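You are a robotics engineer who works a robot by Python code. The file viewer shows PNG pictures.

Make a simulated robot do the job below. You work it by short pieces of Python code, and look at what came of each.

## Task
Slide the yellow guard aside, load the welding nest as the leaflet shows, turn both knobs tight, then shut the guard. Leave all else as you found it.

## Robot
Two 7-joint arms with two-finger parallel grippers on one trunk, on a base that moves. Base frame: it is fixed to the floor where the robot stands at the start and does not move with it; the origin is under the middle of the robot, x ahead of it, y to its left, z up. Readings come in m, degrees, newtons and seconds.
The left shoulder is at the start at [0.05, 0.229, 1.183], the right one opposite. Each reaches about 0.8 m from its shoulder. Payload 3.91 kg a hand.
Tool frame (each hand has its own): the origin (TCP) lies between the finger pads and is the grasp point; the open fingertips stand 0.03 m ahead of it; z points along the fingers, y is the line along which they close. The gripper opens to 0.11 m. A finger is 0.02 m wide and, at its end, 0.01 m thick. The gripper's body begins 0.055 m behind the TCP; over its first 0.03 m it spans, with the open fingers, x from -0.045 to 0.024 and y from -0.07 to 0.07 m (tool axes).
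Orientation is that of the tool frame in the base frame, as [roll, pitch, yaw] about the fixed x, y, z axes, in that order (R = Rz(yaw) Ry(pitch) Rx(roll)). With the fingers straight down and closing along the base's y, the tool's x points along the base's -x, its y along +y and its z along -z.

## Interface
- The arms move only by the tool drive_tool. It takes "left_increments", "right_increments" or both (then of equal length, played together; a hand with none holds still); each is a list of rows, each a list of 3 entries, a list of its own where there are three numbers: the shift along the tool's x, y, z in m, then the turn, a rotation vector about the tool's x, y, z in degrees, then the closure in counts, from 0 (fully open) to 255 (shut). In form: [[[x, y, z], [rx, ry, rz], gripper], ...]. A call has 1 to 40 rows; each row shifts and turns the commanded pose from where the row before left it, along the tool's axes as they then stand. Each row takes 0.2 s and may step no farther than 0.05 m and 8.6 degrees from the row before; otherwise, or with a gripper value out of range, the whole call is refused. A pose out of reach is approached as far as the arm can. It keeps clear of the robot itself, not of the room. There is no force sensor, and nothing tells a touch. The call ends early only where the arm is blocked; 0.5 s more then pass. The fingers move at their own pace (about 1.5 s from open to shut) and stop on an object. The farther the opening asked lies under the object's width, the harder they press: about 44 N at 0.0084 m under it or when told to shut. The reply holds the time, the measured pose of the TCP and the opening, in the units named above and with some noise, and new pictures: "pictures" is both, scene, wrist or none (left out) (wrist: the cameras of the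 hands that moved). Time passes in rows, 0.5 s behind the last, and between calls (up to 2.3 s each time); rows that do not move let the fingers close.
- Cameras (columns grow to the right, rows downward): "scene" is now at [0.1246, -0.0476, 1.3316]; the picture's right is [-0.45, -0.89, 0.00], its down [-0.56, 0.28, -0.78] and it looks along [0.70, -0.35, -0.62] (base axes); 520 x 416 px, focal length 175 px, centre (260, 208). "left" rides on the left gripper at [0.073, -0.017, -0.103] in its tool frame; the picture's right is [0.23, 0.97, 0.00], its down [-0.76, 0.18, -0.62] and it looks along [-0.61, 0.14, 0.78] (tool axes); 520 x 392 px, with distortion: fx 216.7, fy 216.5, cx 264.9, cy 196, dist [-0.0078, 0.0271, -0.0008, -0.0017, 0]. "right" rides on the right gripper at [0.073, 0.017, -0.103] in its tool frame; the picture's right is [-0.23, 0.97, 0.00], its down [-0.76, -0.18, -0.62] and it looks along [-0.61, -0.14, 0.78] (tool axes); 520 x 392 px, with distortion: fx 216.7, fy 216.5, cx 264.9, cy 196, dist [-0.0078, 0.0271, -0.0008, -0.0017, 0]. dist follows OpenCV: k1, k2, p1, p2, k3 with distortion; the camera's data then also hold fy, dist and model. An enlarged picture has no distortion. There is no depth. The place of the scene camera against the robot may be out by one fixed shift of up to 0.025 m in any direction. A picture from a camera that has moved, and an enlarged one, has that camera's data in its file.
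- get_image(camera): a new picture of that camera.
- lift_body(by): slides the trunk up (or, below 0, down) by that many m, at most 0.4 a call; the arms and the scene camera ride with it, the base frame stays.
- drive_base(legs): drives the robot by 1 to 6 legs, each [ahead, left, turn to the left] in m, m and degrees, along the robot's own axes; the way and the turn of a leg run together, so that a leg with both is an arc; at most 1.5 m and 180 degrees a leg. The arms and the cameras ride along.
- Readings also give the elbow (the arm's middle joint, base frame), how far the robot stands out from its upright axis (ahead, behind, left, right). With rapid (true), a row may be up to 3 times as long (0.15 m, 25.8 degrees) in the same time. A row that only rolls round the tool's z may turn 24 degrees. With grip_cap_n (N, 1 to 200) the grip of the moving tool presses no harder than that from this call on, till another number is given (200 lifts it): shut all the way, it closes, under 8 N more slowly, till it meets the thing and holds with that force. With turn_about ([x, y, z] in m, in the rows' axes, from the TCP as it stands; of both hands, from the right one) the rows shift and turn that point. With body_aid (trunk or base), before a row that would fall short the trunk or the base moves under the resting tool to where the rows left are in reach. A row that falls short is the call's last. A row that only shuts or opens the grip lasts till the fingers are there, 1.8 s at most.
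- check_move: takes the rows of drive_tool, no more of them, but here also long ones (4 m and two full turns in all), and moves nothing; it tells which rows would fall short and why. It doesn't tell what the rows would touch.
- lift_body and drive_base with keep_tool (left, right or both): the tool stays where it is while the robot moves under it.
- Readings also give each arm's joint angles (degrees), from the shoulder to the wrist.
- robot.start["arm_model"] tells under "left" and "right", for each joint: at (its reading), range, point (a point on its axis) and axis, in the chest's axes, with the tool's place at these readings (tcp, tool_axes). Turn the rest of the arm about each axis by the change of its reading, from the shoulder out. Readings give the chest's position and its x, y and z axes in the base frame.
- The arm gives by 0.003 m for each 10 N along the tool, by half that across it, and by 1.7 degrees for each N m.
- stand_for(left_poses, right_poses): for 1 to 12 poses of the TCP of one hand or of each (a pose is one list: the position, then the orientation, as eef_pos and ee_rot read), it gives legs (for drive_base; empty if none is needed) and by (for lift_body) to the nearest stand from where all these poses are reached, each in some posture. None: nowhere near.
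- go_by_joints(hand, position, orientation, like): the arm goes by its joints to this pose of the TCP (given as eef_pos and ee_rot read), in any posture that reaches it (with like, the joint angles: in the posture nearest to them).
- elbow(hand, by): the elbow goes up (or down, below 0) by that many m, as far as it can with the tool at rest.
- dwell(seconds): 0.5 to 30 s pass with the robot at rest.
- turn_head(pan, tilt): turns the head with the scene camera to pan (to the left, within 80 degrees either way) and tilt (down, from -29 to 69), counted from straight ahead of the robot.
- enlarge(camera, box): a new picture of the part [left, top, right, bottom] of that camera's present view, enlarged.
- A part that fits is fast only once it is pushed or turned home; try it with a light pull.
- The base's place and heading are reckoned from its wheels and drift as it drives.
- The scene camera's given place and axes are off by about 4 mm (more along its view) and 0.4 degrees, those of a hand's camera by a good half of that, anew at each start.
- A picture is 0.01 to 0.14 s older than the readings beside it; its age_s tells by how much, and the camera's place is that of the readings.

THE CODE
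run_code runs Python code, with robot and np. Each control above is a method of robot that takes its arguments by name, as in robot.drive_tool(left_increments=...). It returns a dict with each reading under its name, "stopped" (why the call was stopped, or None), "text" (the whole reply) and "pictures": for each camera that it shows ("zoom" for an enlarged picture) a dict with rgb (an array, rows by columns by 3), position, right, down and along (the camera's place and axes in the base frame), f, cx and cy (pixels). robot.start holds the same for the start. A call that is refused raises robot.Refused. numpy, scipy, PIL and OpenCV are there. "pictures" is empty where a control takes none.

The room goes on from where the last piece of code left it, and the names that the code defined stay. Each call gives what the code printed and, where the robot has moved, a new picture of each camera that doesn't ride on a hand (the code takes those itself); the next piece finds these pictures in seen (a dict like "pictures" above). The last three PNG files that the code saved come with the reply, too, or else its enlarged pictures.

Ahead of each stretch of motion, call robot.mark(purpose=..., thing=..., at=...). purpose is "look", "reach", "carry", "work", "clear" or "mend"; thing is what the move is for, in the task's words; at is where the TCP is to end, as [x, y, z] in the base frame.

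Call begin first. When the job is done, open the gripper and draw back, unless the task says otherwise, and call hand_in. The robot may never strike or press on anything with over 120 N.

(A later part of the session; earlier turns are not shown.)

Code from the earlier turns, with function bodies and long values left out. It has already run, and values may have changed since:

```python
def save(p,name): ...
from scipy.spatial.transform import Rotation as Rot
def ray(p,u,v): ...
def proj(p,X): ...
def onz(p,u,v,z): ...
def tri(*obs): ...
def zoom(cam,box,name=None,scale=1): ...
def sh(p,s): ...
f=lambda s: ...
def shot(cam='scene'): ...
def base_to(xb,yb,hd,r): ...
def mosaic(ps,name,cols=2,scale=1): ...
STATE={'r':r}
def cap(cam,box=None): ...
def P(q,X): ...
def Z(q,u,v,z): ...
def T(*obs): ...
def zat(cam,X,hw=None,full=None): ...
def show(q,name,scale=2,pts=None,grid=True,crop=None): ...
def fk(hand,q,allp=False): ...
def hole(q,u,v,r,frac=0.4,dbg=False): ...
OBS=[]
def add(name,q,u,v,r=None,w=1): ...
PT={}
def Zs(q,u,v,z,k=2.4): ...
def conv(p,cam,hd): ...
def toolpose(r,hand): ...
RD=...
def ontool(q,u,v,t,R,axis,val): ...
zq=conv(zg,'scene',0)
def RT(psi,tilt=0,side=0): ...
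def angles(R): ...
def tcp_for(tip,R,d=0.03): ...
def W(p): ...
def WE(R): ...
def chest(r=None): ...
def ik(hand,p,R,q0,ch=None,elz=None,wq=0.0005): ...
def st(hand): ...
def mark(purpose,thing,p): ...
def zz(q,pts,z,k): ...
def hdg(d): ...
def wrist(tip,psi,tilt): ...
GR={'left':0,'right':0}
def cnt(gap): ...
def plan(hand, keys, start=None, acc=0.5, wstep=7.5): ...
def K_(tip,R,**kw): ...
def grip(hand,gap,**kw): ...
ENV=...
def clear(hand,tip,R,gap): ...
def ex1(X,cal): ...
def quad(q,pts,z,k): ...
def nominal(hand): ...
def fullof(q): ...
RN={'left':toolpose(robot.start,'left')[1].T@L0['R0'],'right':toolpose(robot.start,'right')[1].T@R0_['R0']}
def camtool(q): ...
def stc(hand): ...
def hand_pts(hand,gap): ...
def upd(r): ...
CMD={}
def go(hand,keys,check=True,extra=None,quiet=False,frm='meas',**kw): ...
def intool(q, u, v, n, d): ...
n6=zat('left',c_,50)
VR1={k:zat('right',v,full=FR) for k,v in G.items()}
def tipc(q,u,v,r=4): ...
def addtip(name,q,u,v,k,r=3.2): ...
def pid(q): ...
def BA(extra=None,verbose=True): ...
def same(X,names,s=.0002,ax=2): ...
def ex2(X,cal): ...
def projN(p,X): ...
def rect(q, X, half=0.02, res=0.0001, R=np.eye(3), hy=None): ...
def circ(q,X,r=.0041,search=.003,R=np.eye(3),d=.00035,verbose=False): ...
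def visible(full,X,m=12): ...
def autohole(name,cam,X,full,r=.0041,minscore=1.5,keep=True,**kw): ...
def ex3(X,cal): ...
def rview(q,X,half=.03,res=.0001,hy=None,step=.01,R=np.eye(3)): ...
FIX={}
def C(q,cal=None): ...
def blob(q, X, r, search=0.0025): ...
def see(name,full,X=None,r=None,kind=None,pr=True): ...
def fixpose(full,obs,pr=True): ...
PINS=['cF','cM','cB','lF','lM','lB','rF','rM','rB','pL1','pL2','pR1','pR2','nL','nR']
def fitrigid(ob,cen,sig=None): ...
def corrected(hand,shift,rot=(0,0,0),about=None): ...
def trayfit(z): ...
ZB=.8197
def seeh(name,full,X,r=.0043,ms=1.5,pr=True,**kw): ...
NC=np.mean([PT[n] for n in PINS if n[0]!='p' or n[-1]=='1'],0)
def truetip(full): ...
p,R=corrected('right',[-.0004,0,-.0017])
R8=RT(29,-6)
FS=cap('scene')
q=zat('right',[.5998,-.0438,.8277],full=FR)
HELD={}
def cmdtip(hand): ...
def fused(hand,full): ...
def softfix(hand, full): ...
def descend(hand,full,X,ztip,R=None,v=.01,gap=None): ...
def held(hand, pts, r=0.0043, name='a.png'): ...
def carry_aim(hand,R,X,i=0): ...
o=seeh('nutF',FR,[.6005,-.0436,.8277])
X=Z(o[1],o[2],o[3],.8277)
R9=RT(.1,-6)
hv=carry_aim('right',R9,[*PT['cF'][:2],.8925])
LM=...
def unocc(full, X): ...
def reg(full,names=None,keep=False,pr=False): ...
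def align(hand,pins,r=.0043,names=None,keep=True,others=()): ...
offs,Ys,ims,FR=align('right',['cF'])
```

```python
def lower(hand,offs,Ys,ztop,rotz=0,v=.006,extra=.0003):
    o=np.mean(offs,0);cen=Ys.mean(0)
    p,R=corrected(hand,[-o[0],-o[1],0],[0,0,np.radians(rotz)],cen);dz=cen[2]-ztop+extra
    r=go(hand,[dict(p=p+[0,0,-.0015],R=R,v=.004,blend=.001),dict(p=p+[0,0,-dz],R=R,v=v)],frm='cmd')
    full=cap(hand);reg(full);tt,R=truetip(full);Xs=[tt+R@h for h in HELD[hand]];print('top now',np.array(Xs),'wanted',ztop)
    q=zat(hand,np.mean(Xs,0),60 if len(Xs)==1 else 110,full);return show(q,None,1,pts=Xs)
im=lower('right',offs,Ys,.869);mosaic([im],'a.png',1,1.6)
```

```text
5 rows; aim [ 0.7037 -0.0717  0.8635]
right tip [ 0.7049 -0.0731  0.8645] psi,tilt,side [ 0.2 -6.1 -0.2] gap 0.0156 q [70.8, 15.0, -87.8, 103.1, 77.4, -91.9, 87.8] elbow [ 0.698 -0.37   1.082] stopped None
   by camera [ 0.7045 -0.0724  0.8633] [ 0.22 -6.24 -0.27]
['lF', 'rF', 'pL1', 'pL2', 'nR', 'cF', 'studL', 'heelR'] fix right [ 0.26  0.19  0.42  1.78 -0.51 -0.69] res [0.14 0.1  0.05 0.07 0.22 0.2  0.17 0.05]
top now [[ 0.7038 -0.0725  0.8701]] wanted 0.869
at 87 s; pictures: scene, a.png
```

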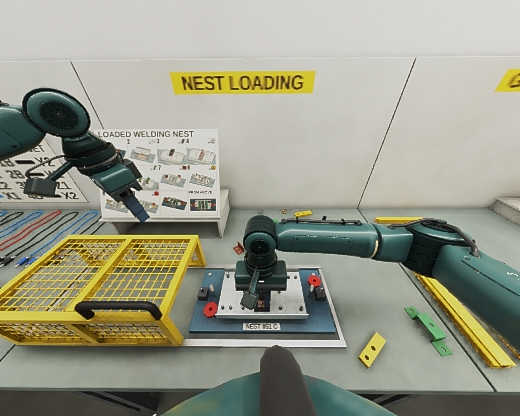

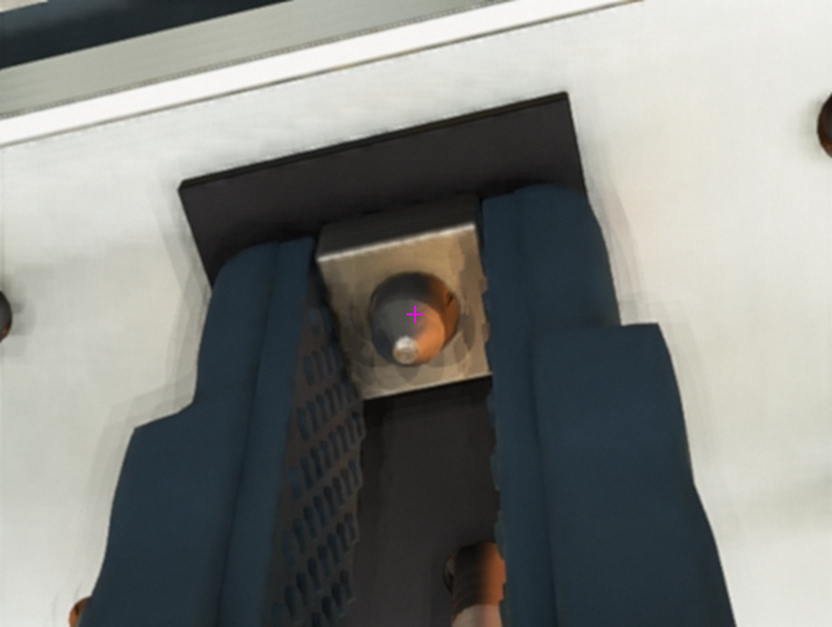

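```python
def go2(lk,rk,ldelay=0,rdelay=0,**kw):
    out={};rows={}
    for hand,keys,dl in(('left',lk,ldelay),('right',rk,rdelay)):
        rw,pp,RR=plan(hand,keys,start=CMD[hand]);rows[hand]=[[[0,0,0],[0,0,0],GR[hand]]]*dl+rw;out[hand]=(pp[-1],RR[-1].as_matrix())
    n=max(len(v) for v in rows.values())
    for h in rows: rows[h]=rows[h]+[[[0,0,0],[0,0,0],rows[h][-1][2]]]*(n-len(rows[h]))
    c_=robot.check_move(left_increments=rows['left'],right_increments=rows['right'])
    if 'every row is in reach' not in c_['text']: print('NOT MOVED:',c_['text']);return None
    r=upd(robot.drive_tool(left_increments=rows['left'],right_increments=rows['right'],**kw))
    for h in rows: GR[h]=rows[h][-1][2];CMD[h]=out[h];print('aim',cmdtip(h));st(h)
    return r
FIX[pid(n6)]=np.array([0,0,-.0005,0,0,0]);tt,R=truetip(n6);Y,s_,_=circ(n6,Z(n6,354/1.3,249/1.3,.8277),.0043,verbose=True)
HELD['left']=np.array([R.T@(Y-tt)]);print(HELD['left']*1000,angles(R))
RL=RT(.1,9.1);hvL=carry_aim('left',RL,[*PT['cM'][:2],.8925])
mark('clear','square nut',CMD['right'][0]+[0,0,.05])
r=grip('right',.023)
mark('carry','square nut',tcp_for(hvL-[0,0,.0235],RL))
RW_=RT(0,15);t=cmdtip('right')
r=go2([K_([.75,-.02,1.02],RL,blend=.05),K_(hvL+[0,0,.045],RL,blend=.02),K_(hvL,RL,v=.018)],[K_(t+[0,0,.075],R9,v=.03,blend=.03),K_([.88,-.33,.95],RW_,gap=.032)],ldelay=4)
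offs,Ys,ims,FL=align('left',['cM'])
mosaic(ims+[show(FL,None,1)],'a.png',2,1.3)
```

```text
circ [0.815  0.1882 0.8277] r 0.0042 score 8.9
[[ 1.6015 -0.0765 -5.4962]] [-36.0923   9.1174  -0.0718]
right tip [ 0.7051 -0.0707  0.8631] psi,tilt,side [-0.1 -6.1  0.3] gap 0.0223 q [70.5, 15.2, -87.7, 103.2, 77.2, -91.5, 88.0] elbow [ 0.696 -0.369  1.078] stopped None
aim [ 0.7429 -0.0732  0.8873]
left tip [ 0.7429 -0.0714  0.8878] psi,tilt,side [ 0.3  8.9 -0. ] gap 0.0155 q [82.6, 17.9, -97.4, 110.1, 71.1, -83.8, 94.2] elbow [0.705 0.224 1.143] stopped None
aim [ 0.88 -0.33  0.95]
right tip [ 0.8794 -0.3298  0.9505] psi,tilt,side [-0.2 15.1 -0.4] gap 0.0315 q [77.9, 52.4, -78.2, 102.5, 71.6, -84.1, 49.9] elbow [ 0.614 -0.542  1.144] stopped None
['lF', 'rF', 'pL1', 'pL2', 'nR', 'lM', 'rM', 'nL', 'cF', 'boltL', 'pR1', 'pR2', 'rB', 'studR', 'heelL'] fix left [ 0.73 -0.52  0.79 -1.75  0.34  0.03] res [0.04 0.09 0.12 0.05 0.17 0.04 0.04 0.26 0.18 0.07 0.05 0.16 0.16 0.14 0.04]
true tip [ 0.7437 -0.0736  0.8883] [ 0.11  8.77 -0.2 ] aim [ 0.7429 -0.0732  0.8873]
  cM left [0.29 0.11] s 8.5 r 4.4
   cM offset mm [ 1.12 -0.34] top z 0.8935
at 91 s; pictures: scene, a.png
```

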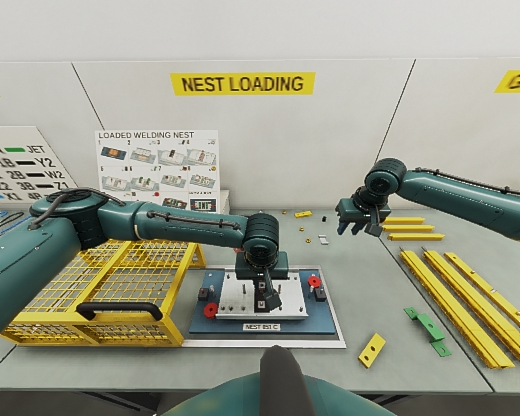

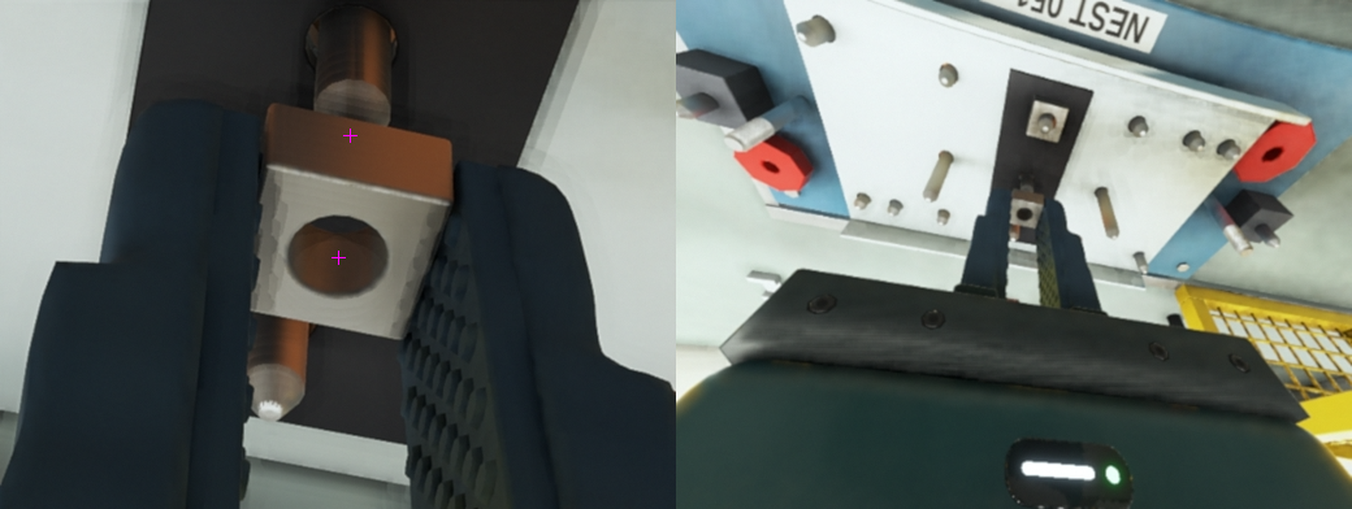

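```python
im=lower('left',offs,Ys,.869);mosaic([im],'a.png',1,1.6)
```

```text
5 rows; aim [ 0.7418 -0.0728  0.8625]
left tip [ 0.7415 -0.0723  0.8646] psi,tilt,side [ 0.3  9.  -0. ] gap 0.0155 q [80.1, 17.5, -99.3, 109.1, 68.0, -82.2, 94.5] elbow [0.701 0.222 1.131] stopped None
   by camera [ 0.7412 -0.0716  0.8649] [ 0.26  8.89 -0.1 ]
['lF', 'rF', 'pL1', 'pL2', 'nR', 'lM', 'rM', 'nL', 'cF', 'cM', 'boltL', 'pR1', 'pR2', 'rB', 'heelL'] fix left [ 0.93 -1.77  0.28 -0.4   0.47 -2.9 ] res [0.09 0.08 0.13 0.12 0.1  0.13 0.07 0.19 0.28 0.33 0.1  0.12 0.15 0.19 0.04]
top now [[ 0.7397 -0.0738  0.8704]] wanted 0.869
at 92 s; pictures: scene, a.png
```

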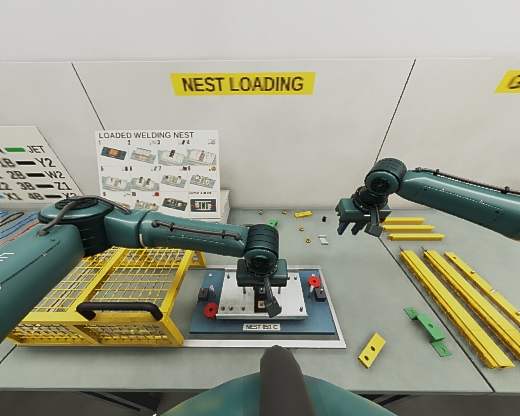

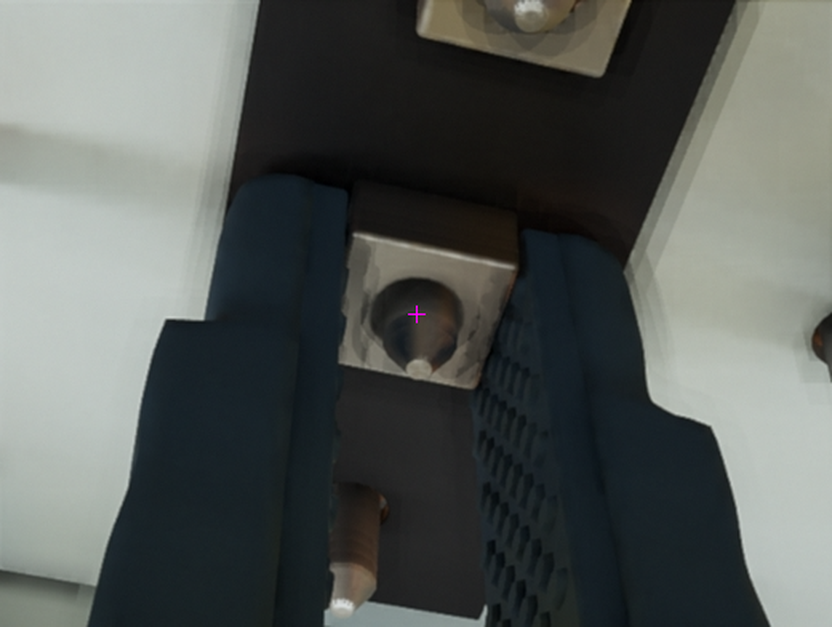

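```python
ENV['guard']=[(.624,.859),(.107,.497),(.82,.962)]
sl=np.array([.9085,.1545,.827])
for psi in (-20,-10,0,10,20,30,45,160,180,-160):
    print(psi,[(tl,min(clear('left',sl,RT(psi,tl),.028).items(),key=lambda x:x[1] if 'rail' not in x[0] else 1)) for tl in ((-10,-15,-20,-25) if abs(psi)<90 else (0,8,15))])
FS=cap('scene');show(zat('scene',[1.02,.1,.89],60,FS),'a.png',2,pts=[[1.012,.066,.895],[1.04,.066,.895],[1.04,.066,.98],[1.012,.2,.895]])
```

```text
-20 [(-10, ('guard', -0.003)), (-15, ('guard', 0.001)), (-20, ('guard', 0.008)), (-25, ('leaf', 0.006))]
-10 [(-10, ('guard', -0.002)), (-15, ('guard', 0.003)), (-20, ('guard', 0.01)), (-25, ('leaf', 0.005))]
0 [(-10, ('guard', -0.001)), (-15, ('guard', 0.004)), (-20, ('guard', 0.012)), (-25, ('leaf', 0.005))]
10 [(-10, ('guard', -0.001)), (-15, ('guard', 0.005)), (-20, ('guard', 0.012)), (-25, ('leaf', 0.005))]
20 [(-10, ('guard', -0.001)), (-15, ('guard', 0.005)), (-20, ('guard', 0.013)), (-25, ('leaf', 0.006))]
30 [(-10, ('guard', -0.0)), (-15, ('guard', 0.006)), (-20, ('guard', 0.014)), (-25, ('leaf', 0.01))]
45 [(-10, ('guard', 0.002)), (-15, ('guard', 0.008)), (-20, ('guard', 0.013)), (-25, ('guard', 0.019))]
160 [(0, ('guard', -0.004)), (8, ('leaf', -0.001)), (15, ('leaf', -0.018))]
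180 [(0, ('guard', 0.002)), (8, ('leaf', 0.005)), (15, ('leaf', -0.013))]
-160 [(0, ('guard', -0.004)), (8, ('guard', 0.009)), (15, ('leaf', -0.005))]
at 92 s; pictures: a.png
```

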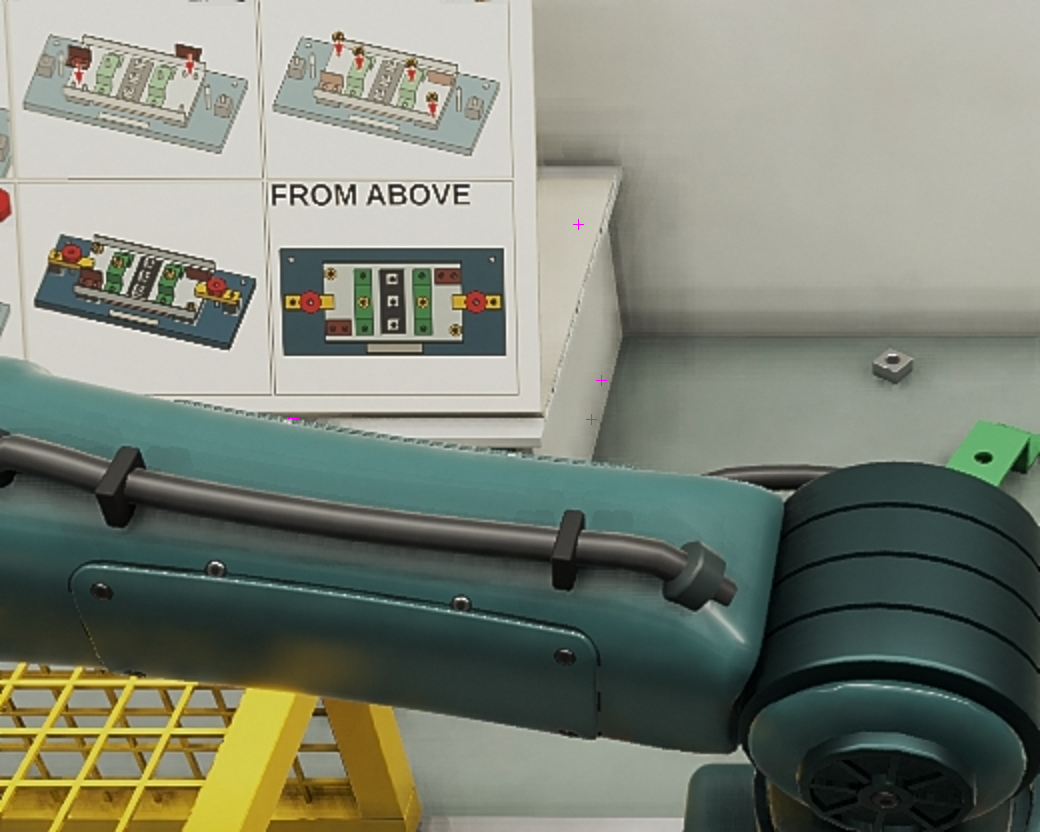

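```python
lf=zat('scene',[1.02,.1,.89],60,FS)
show(zq,'a.png',7,crop=(0,0,140,130))
```

```text
at 92 s; pictures: a.png
```

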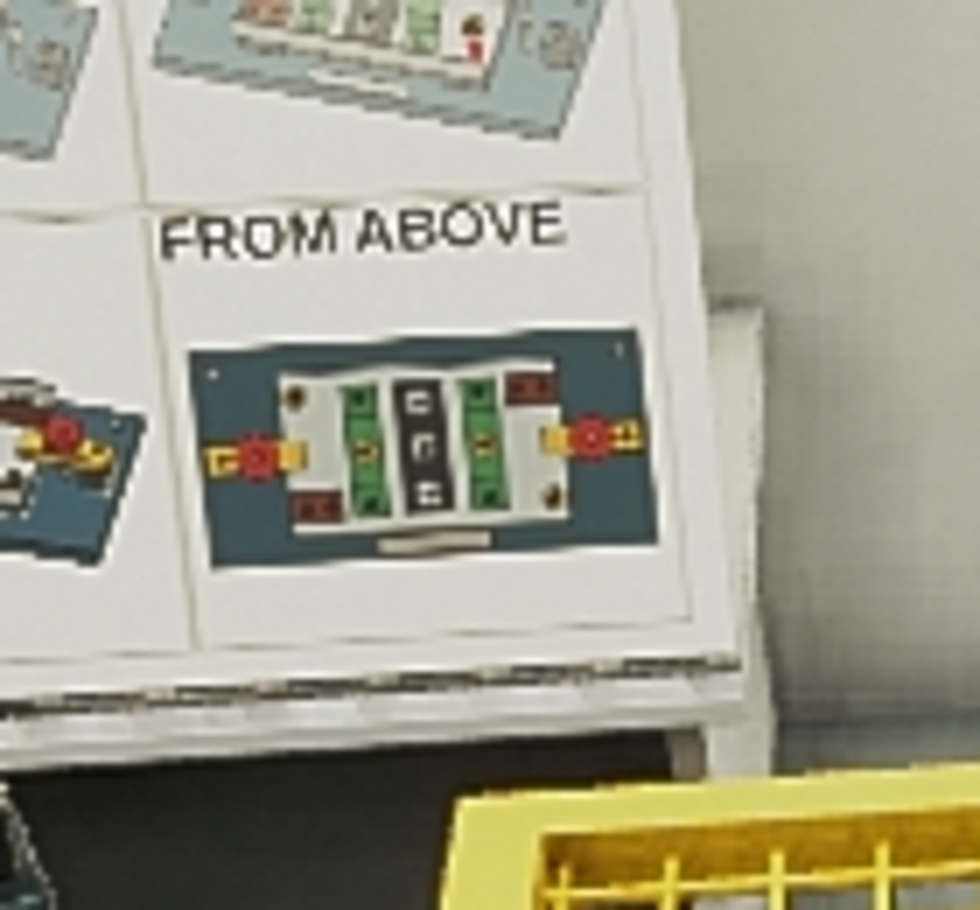

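```python
LP=[]
for n,a_,b_ in(('knobL',(257,457),(311,302)),('knobR',(591,437),(470,302)),('corner',(739,655),(543,411)),('grid',(146,206),(267,183)),('gridR',(648,187),(513,181)),('ledge',(745,697),(542,444))):
    X,e=T((zq,a_[0]/7,a_[1]/7),(lf,b_[0]/2,b_[1]/2));print(n,X,e);LP.append(X)
```

```text
knobL [0.9875 0.164  0.9735] [0.0022, 0.0022]
knobR [0.9825 0.0967 0.9764] [0.0033, 0.0033]
corner [0.9693 0.0714 0.932 ] [0.0026, 0.0026]
grid [1.0065 0.1783 1.0187] [0.0011, 0.0011]
gridR [1.0089 0.0797 1.0174] [0.0024, 0.0024]
ledge [0.9509 0.0692 0.9305] [0.0017, 0.0017]
at 92 s; pictures: none, as the robot has not moved
```

```python
def fakecam(hand,tip,R):
    o=dict(FL if hand=='left' else FR);o.update(R0=R@RN[hand],t0=tcp_for(tip,R)+R@nominal(hand));return o
Fk=fakecam('left',[0.8052,0.189,1.0007],RT(-78.5,16.8,-.2))
print('knobL',T((Fk,830/2,425/2),(lf,311/2,302/2)),'knobR',T((Fk,733/2,472/2),(lf,470/2,302/2)))
print('grid',T((Fk,811/2,350/2),(lf,272/2,395/2)))
# ledge edge: line along y seen in both
def edge(q,p0,p1,q2,p2):
    o,d0=ray(C(q),*p0);_,d1=ray(C(q),*p1);n=np.cross(d0,d1);o2,d2=ray(C(q2),*p2);return o2+d2*(n@(o-o2))/(n@d2)
print('ledge front',edge(Fk,(693/2,385/2),(1040/2,143/2),lf,(520/2,447/2)),edge(Fk,(693/2,385/2),(1040/2,143/2),lf,(520/2,455/2)))
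print('side plate foot',Z(Fk,684/2,312/2,ZB))
```

```text
knobL (array([0.9913, 0.1672, 0.9724]), [0.0001, 0.0001]) knobR (array([0.9878, 0.1009, 0.9752]), [0.0, 0.0])
grid (array([0.9701, 0.1838, 0.9403]), [0.0006, 0.0006])
ledge front [0.9038 0.064  0.97  ] [0.9535 0.0811 0.9236]
side plate foot [0.9826 0.0904 0.8197]
at 92 s; pictures: none, as the robot has not moved
```

```python
ENV['ledge']=[(.95,1.18),(.068,.52),(.91,.935)];ENV['leaf']=[(.968,1.18),(.068,.52),(.935,.98)];ENV['leaf2']=[(.99,1.18),(.068,.52),(.98,1.03)];ENV['leaf3']=[(1.012,1.18),(.068,.52),(1.03,1.2)];ENV['side']=[(.98,1.18),(.068,.095),(.82,.92)]
pk=np.array([.78,.12,1.04]);RP=RT(-20,15)
mark('clear','square nut',tcp_for(pk,RP))
r=grip('left',.023)
r=go('left',[K_(cmdtip('left')+[0,0,.15],RL,v=.035,blend=.06),K_(pk,RP,gap=.03)],frm='cmd')
FL=cap('left');FS=cap('scene');reg(FS,['heelL','heelR','studL','studR','boltL','rM','nR','pL1','pR1','nL'])
l1=zat('left',[.955,.085,.925],60,FL);l2=zat('scene',[.955,.085,.905],full=FS)
show(l1,'a.png',2);show(l2,'b.png',2);show(zat('scene',[NC[0],NC[1],.88],70,FS),'c.png',2)
```

```text
left tip [ 0.7418 -0.0731  0.8635] psi,tilt,side [ 0.2  8.9 -0.1] gap 0.0224 q [80.0, 17.4, -99.4, 109.0, 67.8, -82.1, 94.6] elbow [0.704 0.222 1.129] stopped None
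11 rows; aim [0.78 0.12 1.04]
left tip [0.7791 0.1209 1.0397] psi,tilt,side [-19.9  15.1  -0.1] gap 0.0305 q [94.4, 58.1, -80.8, 123.0, 88.4, -88.9, 44.9] elbow [0.586 0.403 1.201] stopped None
   by camera [0.7796 0.1215 1.0394] [-19.89  15.02   0.01]
['heelL', 'heelR', 'studL', 'studR', 'boltL', 'rM', 'nR', 'pL1', 'pR1', 'nL'] fix scene [-0.24  0.    0.22  0.33 -0.53 -0.2 ] res [0.03 0.11 0.12 0.32 0.08 0.06 0.03 0.03 0.18 0.04]
at 95 s; pictures: scene, a.png, b.png, c.png
```

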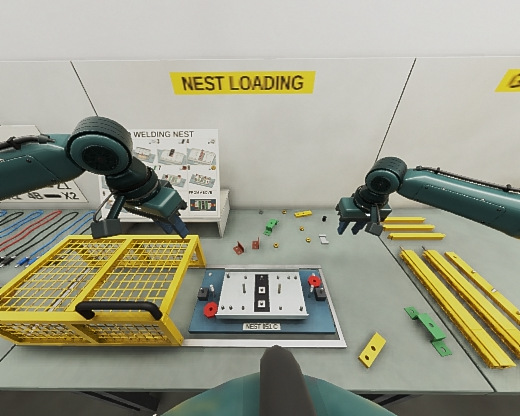

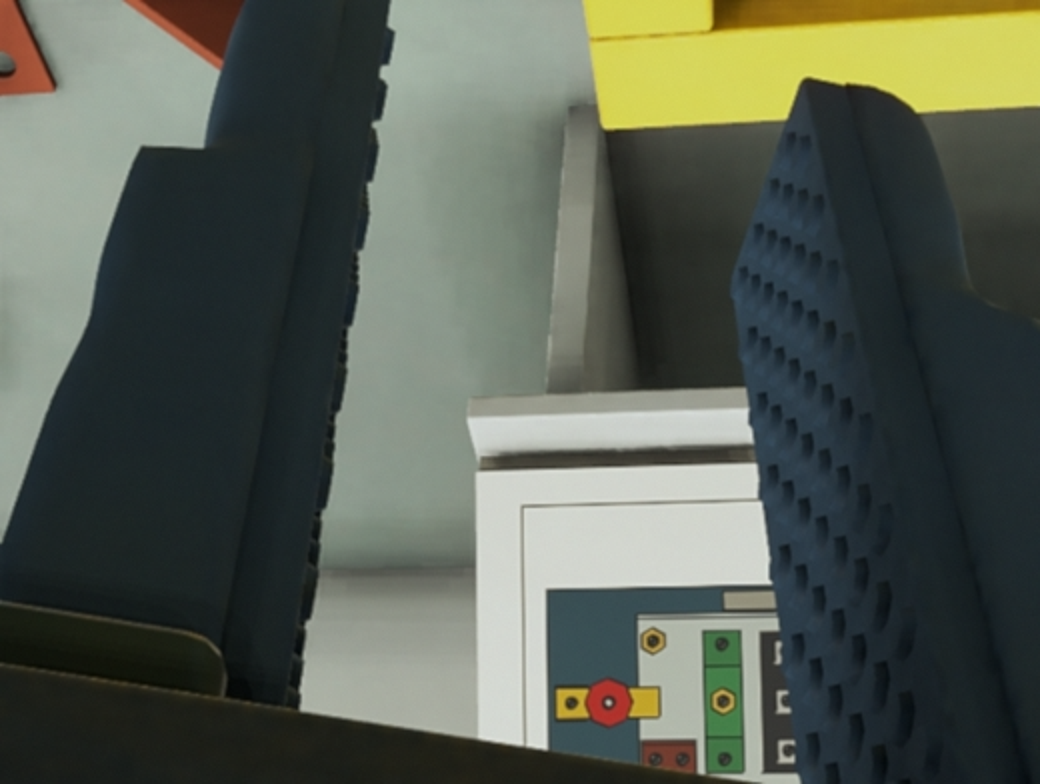

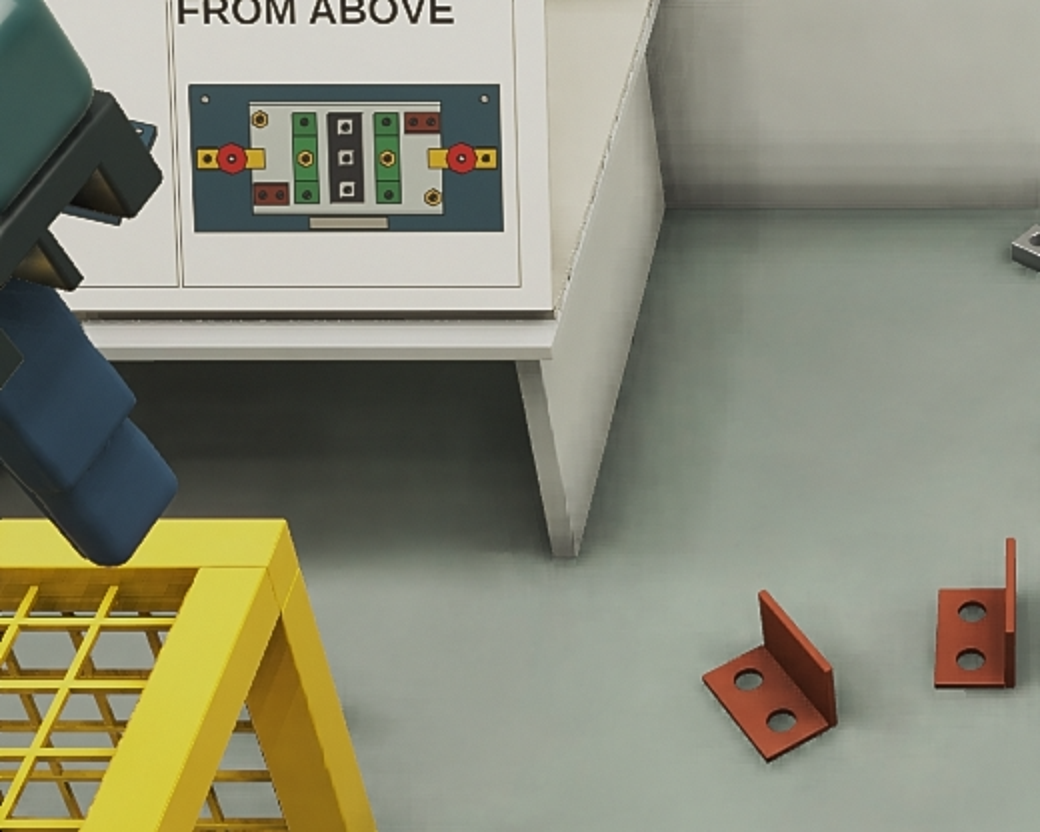

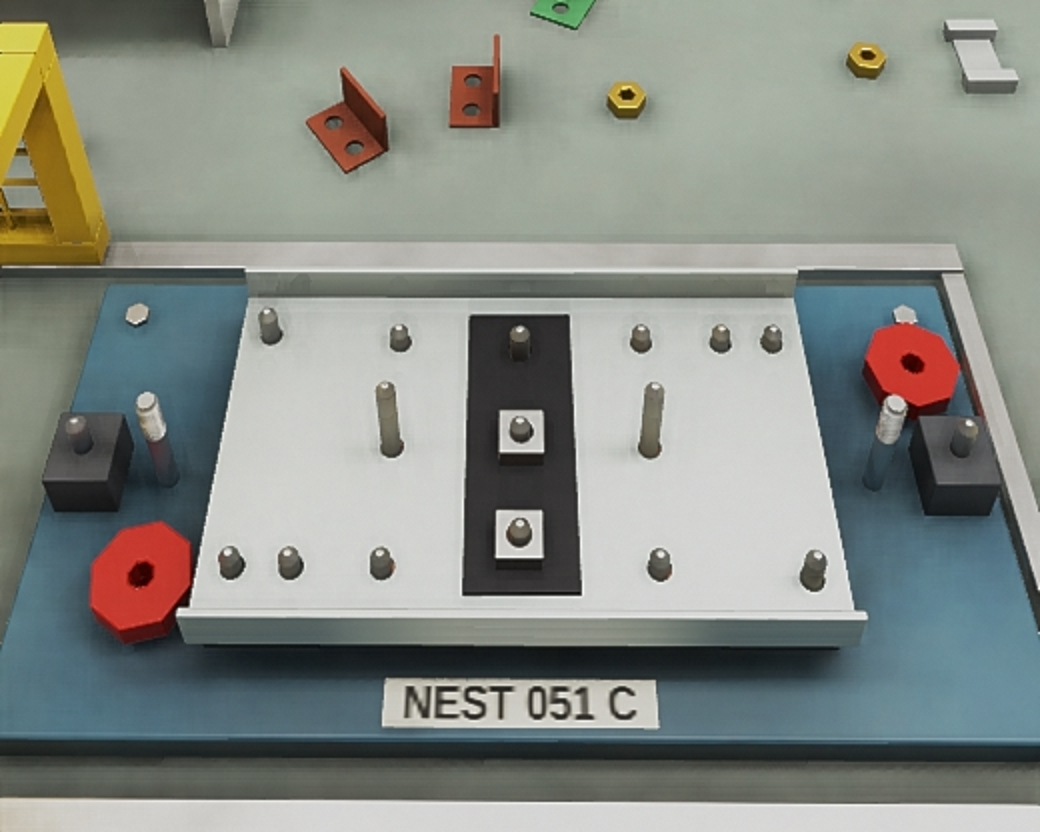

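```python
softfix('left',FL)
for n,a_,b_ in(('ledge top',(467,414),(551,346)),('ledge low',(470,399),(551,359)),('leaf corner',(476,471),(553,310)),('knob',(608,703),(462,158)),('foot',(569,106),(577,556)),('guard',(604,130),(286,519))):
    print(n,T((l1,a_[0]/2,a_[1]/2),(l2,b_[0]/2,b_[1]/2)))
print('angleB holes',zz(l2,[(748,679),(781,719)],.8227,2),'upright',zz(l2,[(763,591),(832,668)],.8445,2),'foot',zz(l2,[(702,677),(768,759)],.8227,2))
print('angleL holes',zz(l2,[(972,611),(971,659)],.8227,2),'upright',zz(l2,[(1011,538),(1011,631)],.8445,2))
# connector box from the earlier scene view of the right hand
q=zat('scene',cmdtip('right')+[0,0,.1],full=FS);q2=zat('scene',cmdtip('left')+[0,0,.1],55,full=FS);mosaic([q,q2],'a.png',2,1.4)
```

```text
ledge top (array([0.9603, 0.0737, 0.9269]), [0.0006, 0.0006])
ledge low (array([0.9595, 0.0741, 0.9232]), [0.0001, 0.0001])
leaf corner (array([0.9706, 0.0743, 0.9327]), [0.0002, 0.0002])
knob (array([0.9925, 0.0999, 0.9725]), [0.0, 0.0])
foot (array([0.9837, 0.0851, 0.8165]), [0.0007, 0.0007])
guard (array([0.8539, 0.1128, 0.9609]), [0.0004, 0.0004])
angleB holes [[0.9261 0.0205 0.8227]
 [0.9105 0.0085 0.8227]] upright [[ 0.9423  0.0159  0.8445]
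 [ 0.9113 -0.0082  0.8445]] foot [[0.9269 0.0348 0.8227]
 [0.8953 0.0108 0.8227]]
angleL holes [[ 0.9548 -0.0479  0.8227]
 [ 0.9346 -0.0482  0.8227]] upright [[ 0.9656 -0.0604  0.8445]
 [ 0.9263 -0.0611  0.8445]]
at 95 s; pictures: a.png
```

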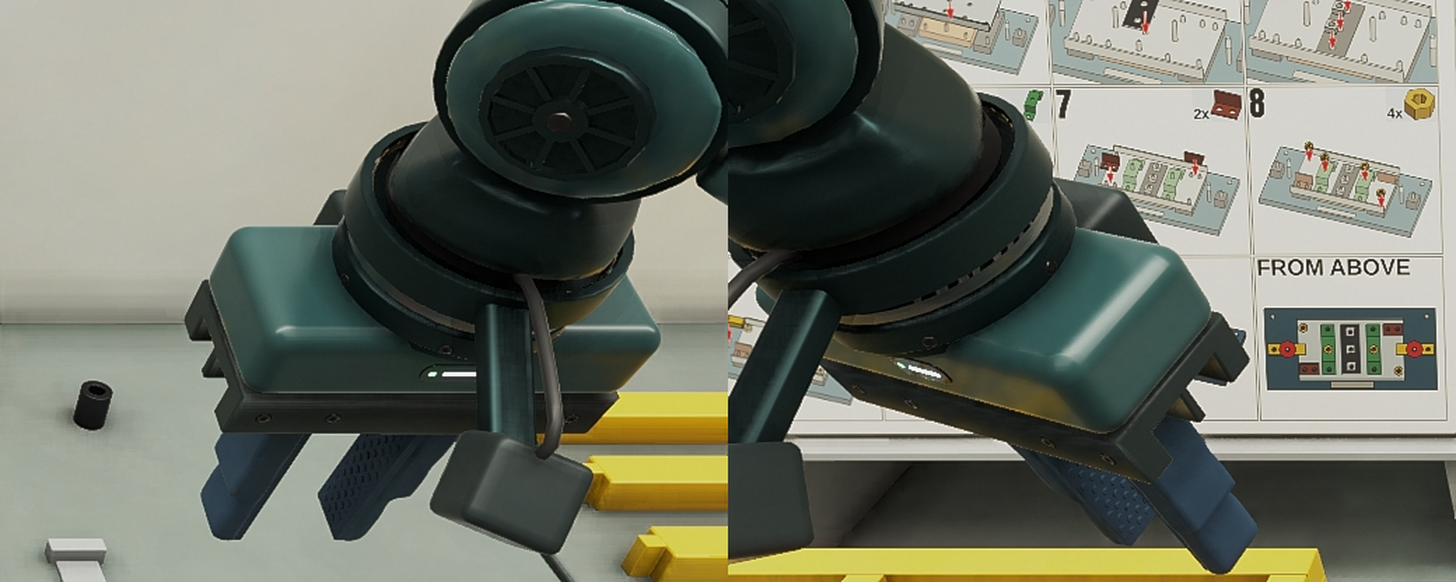

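```python
ENV.update({'guard':[(.624,.856),(.110,.497),(.82,.962)],'ledge':[(.958,1.18),(.073,.52),(.920,.935)],'leaf':[(.969,1.18),(.073,.52),(.935,.975)],'leaf2':[(.99,1.18),(.073,.52),(.975,1.03)],'side':[(.978,1.18),(.08,.095),(.82,.92)],
 'angB1':[(.91,.927),(-.010,.006),(.82,.845)],'angB2':[(.925,.944),(.002,.018),(.82,.845)],'angL':[(.925,.966),(-.063,-.058),(.82,.845)],'angBf':[(.895,.943),(-.01,.035),(.82,.823)]})
def clr(hand,tip,R,gap,skip=()):
    c_=clear(hand,tip,R,gap);c_={k_:v for k_,v in c_.items() if k_ not in skip};return c_
res=[]
for psi in range(-102,-78,3):
  for th_ in range(45,71,5):
    R=RT(psi,-th_);tip=np.array([.9085,.1545,.835])+R[:,2]*.004
    c_=clr('right',tip,R,.03);res.append((min(c_.values()),psi,th_,c_))
res.sort(key=lambda x:-x[0])
for x in res[:8]:print(x)
for stand in ((.42,-.02,12),(.41,-.02,15),(.40,-.03,20)):
    ch=(np.array([stand[0],stand[1],1.182]),Rot.from_euler('z',stand[2],degrees=True).as_matrix())
    print(stand)
    for tip,R,elz in (([.9085,.158,.833],RT(-90,-55),1.08),([.74,-.12,.872],RT(135,-55),1.1),([.74,-.12,.872],RT(-135,-55),1.1),([.74,-.12,.872],RT(-90,-55),1.1),([.74,-.026,.872],RT(-45,-55),1.1),([1.146,-.067,.824],RT(0,24),1.09),([1.149,-.177,.824],RT(0,24),1.09),([1.133,-.265,.824],RT(15,24),1.09)):
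        q,e,er,el=ik('right',tcp_for(tip,R),R,[70,20,-80,90,75,-60,60],ch=ch,elz=elz);print('  ',tip,angles(R).round(),q.round(),round(e,4),round(er,1),el.round(3))
```

```text
(0.008, -93, 60, {'guard': 0.01, 'ledge': 0.008, 'leaf': 0.023, 'railB': 0.022, 'side': 0.017, 'angB1': 0.018, 'angB2': 0.012, 'angBf': 0.022})
(0.007, -90, 60, {'guard': 0.013, 'ledge': 0.007, 'leaf': 0.02, 'railB': 0.023, 'side': 0.013, 'angB1': 0.019, 'angB2': 0.013, 'angBf': 0.023})
(0.006, -99, 65, {'guard': 0.008, 'ledge': 0.021, 'leaf': 0.031, 'railB': 0.009, 'side': 0.024, 'angB1': 0.006, 'angB2': 0.01, 'angL': 0.039, 'angBf': 0.013})
(0.006, -96, 60, {'guard': 0.006, 'ledge': 0.01, 'leaf': 0.026, 'railB': 0.018, 'side': 0.02, 'angB1': 0.018, 'angB2': 0.012, 'angBf': 0.022})
(0.006, -87, 60, {'guard': 0.016, 'ledge': 0.006, 'leaf': 0.016, 'railB': 0.024, 'leaf2': 0.037, 'side': 0.01, 'angB1': 0.019, 'angB2': 0.013, 'angBf': 0.023})
(0.005, -102, 65, {'guard': 0.005, 'ledge': 0.024, 'leaf': 0.035, 'railB': 0.005, 'side': 0.028, 'angB1': 0.007, 'angB2': 0.017, 'angBf': 0.013})
(0.004, -84, 60, {'guard': 0.018, 'ledge': 0.004, 'leaf': 0.012, 'railB': 0.025, 'leaf2': 0.033, 'side': 0.005, 'angB1': 0.018, 'angB2': 0.013, 'angBf': 0.022})
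(0.003, -99, 60, {'guard': 0.003, 'ledge': 0.013, 'leaf': 0.03, 'railB': 0.015, 'side': 0.023, 'angB1': 0.017, 'angB2': 0.014, 'angBf': 0.022})
(0.42, -0.02, 12)
   [0.9085, 0.158, 0.833] [-90. -55.   0.] [  70.   23. -102.   78.  122.  -20.  124.] 0.0 0.0 [ 0.806 -0.278  1.079]
   [0.74, -0.12, 0.872] [135. -55.   0.] [  87.   -0. -129.  125.   72. -115.   10.] 0.0 0.0 [ 0.815 -0.153  1.153]
   [0.74, -0.12, 0.872] [-135.  -55.   -0.] [ 11.  80. -75. 144. 143.  38.  85.] 0.0129 2.6 [ 0.598 -0.525  1.111]
   [0.74, -0.12, 0.872] [-90. -55.   0.] [-17.  77. -19. 129. 109. -33. 112.] 0.0 0.0 [ 0.574 -0.528  1.102]
   [0.74, -0.026, 0.872] [-45. -55.   0.] [ 68.  50. -96. 105. 129. -59.  88.] 0.0 0.0 [ 0.756 -0.414  1.099]
   [1.146, -0.067, 0.824] [ 0. 24.  0.] [ 72.  15. -83.  40.  60. -60.  44.] 0.0 0.0 [ 0.813 -0.231  1.091]
   [1.149, -0.177, 0.824] [ 0. 24.  0.] [ 70.  31. -81.  51.  63. -58.  38.] 0.0 0.0 [ 0.801 -0.317  1.09 ]
   [1.133, -0.265, 0.824] [15. 24.  0.] [ 66.  44. -76.  57.  73. -55.  10.] 0.0 0.0 [ 0.77  -0.387  1.09 ]
(0.41, -0.02, 15)
   [0.9085, 0.158, 0.833] [-90. -55.   0.] [  70.   27. -101.   79.  122.  -20.  124.] 0.0 0.0 [ 0.806 -0.278  1.079]
   [0.74, -0.12, 0.872] [135. -55.   0.] [  87.    3. -130.  126.   72. -115.   11.] 0.0 0.0 [ 0.817 -0.15   1.153]
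   [0.74, -0.12, 0.872] [-135.  -55.   -0.] [ -0.  82. -65. 144. 140.  38.  89.] 0.0127 2.6 [ 0.605 -0.52   1.122]
   [0.74, -0.12, 0.872] [-90. -55.   0.] [-33.  74.  -3. 129. 109. -35. 111.] 0.0 0.0 [ 0.566 -0.524  1.1  ]
   [0.74, -0.026, 0.872] [-45. -55.   0.] [ 66.  54. -94. 105. 129. -59.  88.] 0.0 0.0 [ 0.753 -0.413  1.099]
   [1.146, -0.067, 0.824] [ 0. 24.  0.] [ 72.  19. -82.  42.  60. -60.  44.] 0.0 0.0 [ 0.814 -0.233  1.091]
   [1.149, -0.177, 0.824] [ 0. 24.  0.] [ 69.  34. -80.  52.  63. -58.  38.] 0.0 0.0 [ 0.801 -0.316  1.09 ]
   [1.133, -0.265, 0.824] [15. 24.  0.] [ 64.  48. -74.  57.  73. -54.  10.] 0.0 0.0 [ 0.77  -0.385  1.09 ]
(0.4, -0.03, 20)
   [0.9085, 0.158, 0.833] [-90. -55.   0.] [ 68.  32. -99.  81. 119. -19. 127.] 0.0 0.0 [ 0.813 -0.281  1.079]
   [0.74, -0.12, 0.872] [135. -55.   0.] [  87.    7. -129.  126.   73. -115.   13.] 0.0 0.0 [ 0.823 -0.144  1.151]
   [0.74, -0.12, 0.872] [-135.  -55.   -0.] [ -9.  84. -60. 144. 134.  42.  97.] 0.0148 3.1 [ 0.632 -0.515  1.13 ]
   [0.74, -0.12, 0.872] [-90. -55.   0.] [ 103.   95. -147.  131.  130.  -21.   94.] 0.0 0.0 [ 0.622 -0.523  1.162]
   [0.74, -0.026, 0.872] [-45. -55.   0.] [ 62.  59. -90. 107. 128. -58.  89.] 0.0 0.0 [ 0.759 -0.415  1.099]
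   [1.146, -0.067, 0.824] [ 0. 24.  0.] [ 71.  25. -82.  46.  60. -61.  47.] 0.0 0.0 [ 0.822 -0.243  1.09 ]
   [1.149, -0.177, 0.824] [ 0. 24.  0.] [ 67.  41. -78.  55.  62. -59.  40.] 0.0 0.0 [ 0.806 -0.325  1.091]
   [1.133, -0.265, 0.824] [15. 24.  0.] [ 61.  54. -70.  60.  72. -55.  12.] 0.0 0.0 [ 0.772 -0.393  1.091]
at 95 s; pictures: none, as the robot has not moved
```

```python
Fq=fullof(VR1['nutF']);ax=np.array([.359,-.081])
for u,v in [(828,300),(835,335),(870,345),(835,240),(880,140),(817,170),(835,110),(865,85),(760,262),(720,250),(660,225),(690,25),(760,45),(915,400),(960,370)]:
    o,d=ray(C(Fq),u/2,v/2);s_=((ax-o[:2])@d[:2])/(d[:2]@d[:2]);X=o+d*s_;print(u,v,'tangent r',round(np.linalg.norm(X[:2]-ax),3),X.round(3))
Ff=fullof(q) if False else None
print(Z(FS,100,388,ZB),Z(FS,450,388,ZB))
```

```text
828 300 tangent r 0.058 [ 0.407 -0.048  0.912]
835 335 tangent r 0.068 [ 0.416 -0.044  0.947]
870 345 tangent r 0.053 [ 0.402 -0.05   0.968]
835 240 tangent r 0.029 [ 0.381 -0.063  0.856]
880 140 tangent r 0.037 [ 0.335 -0.11   0.796]
817 170 tangent r 0.005 [ 0.363 -0.077  0.767]
835 110 tangent r 0.034 [ 0.337 -0.107  0.721]
865 85 tangent r 0.058 [ 0.324 -0.127  0.732]
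760 262 tangent r 0.085 [ 0.432 -0.037  0.835]
720 250 tangent r 0.111 [ 0.458 -0.031  0.797]
660 225 tangent r 0.154 [ 0.505 -0.03   0.727]
690 25 tangent r 0.001 [ 0.359 -0.081  0.298]
760 45 tangent r 0.035 [ 0.336 -0.107  0.523]
915 400 tangent r 0.052 [ 0.401 -0.051  1.022]
960 370 tangent r 0.024 [ 0.377 -0.066  1.013]
[0.5592 0.2543 0.8197] [ 0.5666 -0.4524  0.8197]
at 95 s; pictures: none, as the robot has not moved
```

```python
def basemove(xb,yb,hd,stand):
    c0,R0=chest();legs=base_to(xb,yb,hd,RD);print(legs)
    r=upd(robot.drive_base(legs=legs));c1,R1=chest();STATE['stand']=stand
    a0=np.arctan2(R0[1,0],R0[0,0]);a1=np.arctan2(R1[1,0],R1[0,0]);Q=Rot.from_euler('z',a1-a0).as_matrix()
    for h in('left','right'):
        t,R=CMD[h];t=Q@(t-c0*[1,1,0])+c1*[1,1,0];R=Q@R;tm,Rm=toolpose(RD,h);tc,Rc=camtool(cap(h))
        CMD[h]=((t+tm+tc)/3,Rot.from_matrix([R,Rm,Rc]).mean().as_matrix());st(h)
    print('stopped',r['stopped'],c1,np.degrees(a1));return r
mark('reach','square nut',tcp_for([1.146,-.067,.824],RT(0,24)))
r=basemove(.42,-.03,12,3)
FS=cap('scene');show(zat('scene',[NC[0],NC[1],.88],80,FS),'a.png',2,pts=[PT[n] for n in LM]);FR=cap('right');show(FR,'b.png',2)
```

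```text
[[0.06828181624799541, 0.045112867978378095, 11.5]]
left tip [0.7957 0.2531 1.0404] psi,tilt,side [-8.5 15.  -0. ] gap 0.0305 q [94.4, 58.0, -80.8, 123.0, 88.3, -88.9, 45.1] elbow [0.549 0.488 1.199] stopped None
right tip [ 0.9818 -0.1698  0.9501] psi,tilt,side [11.2 15.2 -0.3] gap 0.0315 q [79.1, 52.5, -79.2, 102.5, 72.3, -83.9, 50.0] elbow [ 0.76  -0.432  1.147] stopped None
stopped None [ 0.4225 -0.0277  1.1824] 11.601783590580158
at 97 s; pictures: scene, a.png, b.png
```

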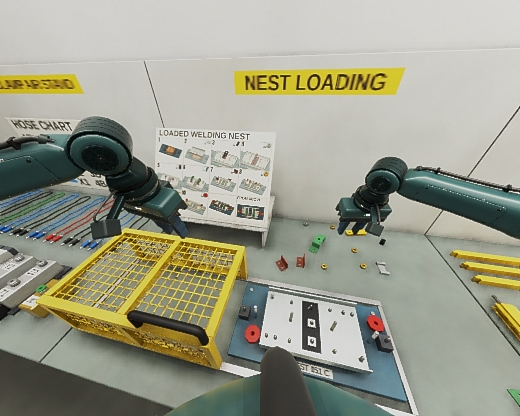

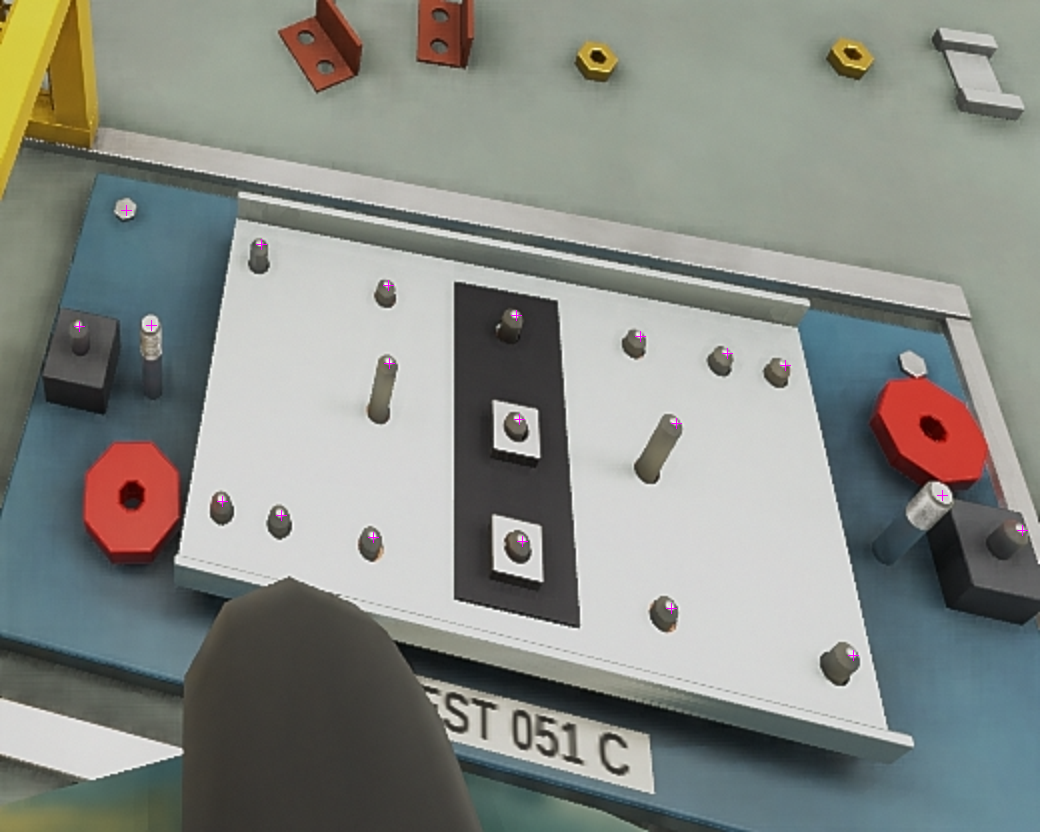

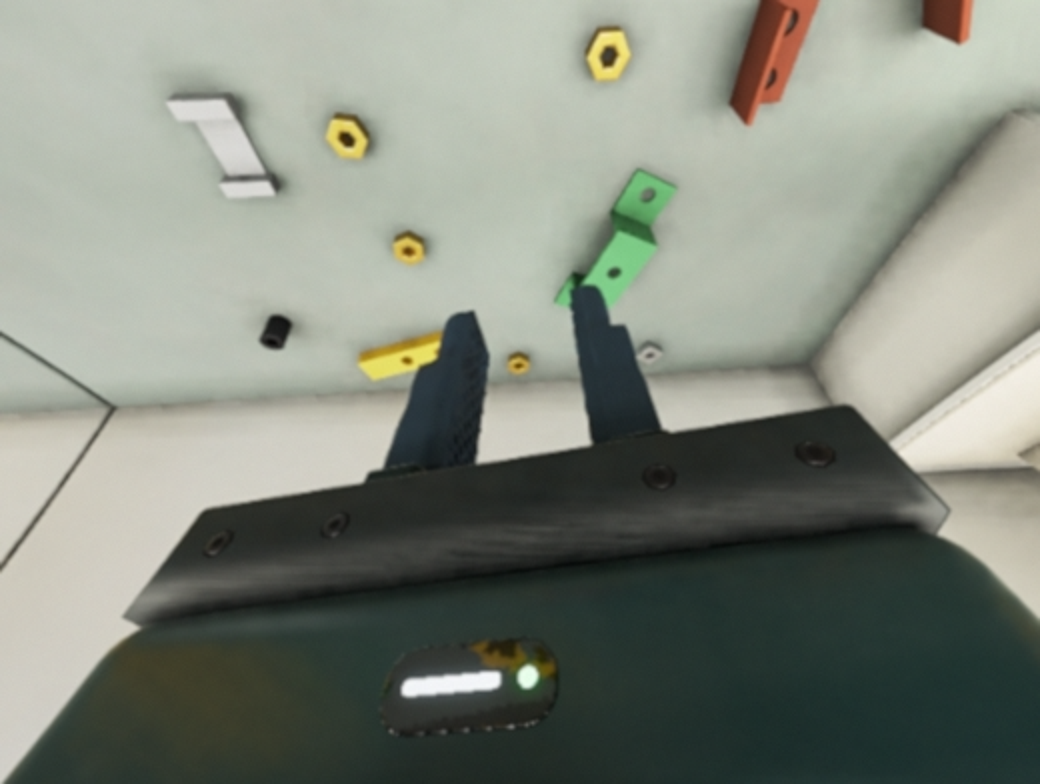

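```python
reg(FS,keep=True);FIX.clear();BA(extra=ex3)
NC=np.mean([PT[n] for n in PINS if n[0]!='p' or n[-1]=='1'],0);print(NC,{n:PT[n] for n in('slv2','hatB','heelR','studL','studR')})
reg(FS);softfix('right',FR)
nb=np.array([1.146,-.067,.8277]);q=zat('right',nb,full=FR);q2=zat('scene',nb,full=FS)
mosaic([rview(q,nb,.03),rview(q2,nb,.03)],'a.png')
print('wall',Z(FR,560/2,379/2,ZB),Z(FR,760/2,368/2,ZB))
for psi,t_ in((-38,30),(-38,33),(-33,30),(7,22),(52,35)):
    R=RT(psi,t_);tip=np.array([1.146,-.067,ZB+.001+.01*np.sin(np.radians(t_))])+RT(psi)[:,0]*-.002
    rows,_,_=plan('right',[K_(tip+[0,0,.05],R),K_(tip,R)],start=CMD['right'])
    print(psi,t_,clear('right',tip,R,.026),ik('right',tcp_for(tip,R),R,RD['right_joint angles'])[0].round(),robot.check_move(right_increments=rows)['text'][:150])
```

```text
['lF', 'rF', 'pL1', 'pL2', 'nR', 'lM', 'rM', 'nL', 'cF', 'cM', 'cB', 'boltL', 'pR1', 'pR2', 'lB', 'rB', 'studL', 'studR', 'heelL', 'heelR'] fix scene [-0.63  0.03  0.08 -0.13 -0.8  -0.54] res [0.09 0.16 0.04 0.06 0.01 0.14 0.09 0.11 0.13 0.18 0.16 0.05 0.08 0.26 0.09 0.22 0.07 0.42 0.04 0.05]
left [-1.92 -1.03  1.7   1.9  -0.32  1.  ] sd [0.6 1.1 1.  1.1 1.2 1.1]
right [ 0.67  0.75 -2.29  3.07 -0.84  0.16] sd [0.6 1.  1.  1.3 1.2 1.2]
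scene [-0.24  0.65  0.    4.9  -9.37  1.27] sd [3.9 3.9 3.9 1.3 1.6 1.2]
shift [ -9.76   6.24 -13.76] sd [4.  4.  4.2]
stands {1: array([1.3, 0.6, 0.5]), 2: array([ 0.8, -0. ,  0.7]), 3: array([-0., -0., -0.])} pose rms [0.39 0.26 0.35 0.54 0.7  0.71]
rms mm 0.18517835205487104 worst [('cM', 'left', 0.89), ('slv2', 'left', 0.83), ('h1', 'right', 0.78), ('rF', 'left', 0.67), ('h1', 'left', 0.62)]
[ 0.7406 -0.0732  0.8765] {'slv2': array([0.9083, 0.154 , 0.8399]), 'hatB': array([ 1.0465, -0.1123,  0.8435]), 'heelR': array([ 0.7414, -0.2335,  0.8762]), 'studL': array([0.7401, 0.0591, 0.8889]), 'studR': array([ 0.7413, -0.2053,  0.8889])}
['lF', 'rF', 'pL1', 'pL2', 'nR', 'lM', 'rM', 'nL', 'cF', 'cM', 'cB', 'boltL', 'pR1', 'pR2', 'lB', 'rB', 'studL', 'studR', 'heelL', 'heelR'] fix scene [-0.06 -0.01  0.02  0.03 -0.88 -0.01] res [0.08 0.06 0.03 0.06 0.05 0.1  0.06 0.05 0.11 0.16 0.15 0.06 0.08 0.1  0.06 0.09 0.09 0.31 0.02 0.01]
wall [ 1.1804 -0.1408  0.8197] [1.1825 0.0422 0.8197]
-38 30 {'wall': 0.007, 'ledge': 0.005, 'leaf': 0.016, 'leaf2': 0.022, 'leaf3': 0.028, 'side': 0.01} [ 74.  -8. -84.   7.  50. -64.  76.] right hand would fall short: row 9 (row 9: joint 4 at its end (1 is at the shoulder); short by 0.007 m and 0.0 degrees; the last pose is in reach with
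-38 33 {'wall': 0.007, 'ledge': 0.009, 'leaf': 0.019, 'leaf2': 0.016, 'leaf3': 0.027, 'side': 0.007} [ 73.  -9. -91.   8.  53. -64.  79.] right hand would fall short: row 10 (row 10: joint 4 at its end (1 is at the shoulder); short by 0.011 m and 0.0 degrees; the last pose is in reach wi
-33 30 {'wall': 0.009, 'ledge': 0.014, 'leaf': 0.023, 'leaf2': 0.028, 'leaf3': 0.032, 'side': 0.02} [ 74.  -3. -91.  16.  56. -64.  76.] every row is in reach
7 22 {'wall': 0.017} [ 73.  12. -83.  35.  66. -59.  32.] every row is in reach
52 35 {'wall': 0.004} [ 65.  23. -69.  42.  85. -49. -32.] every row is in reach
at 97 s; pictures: scene, a.png
```

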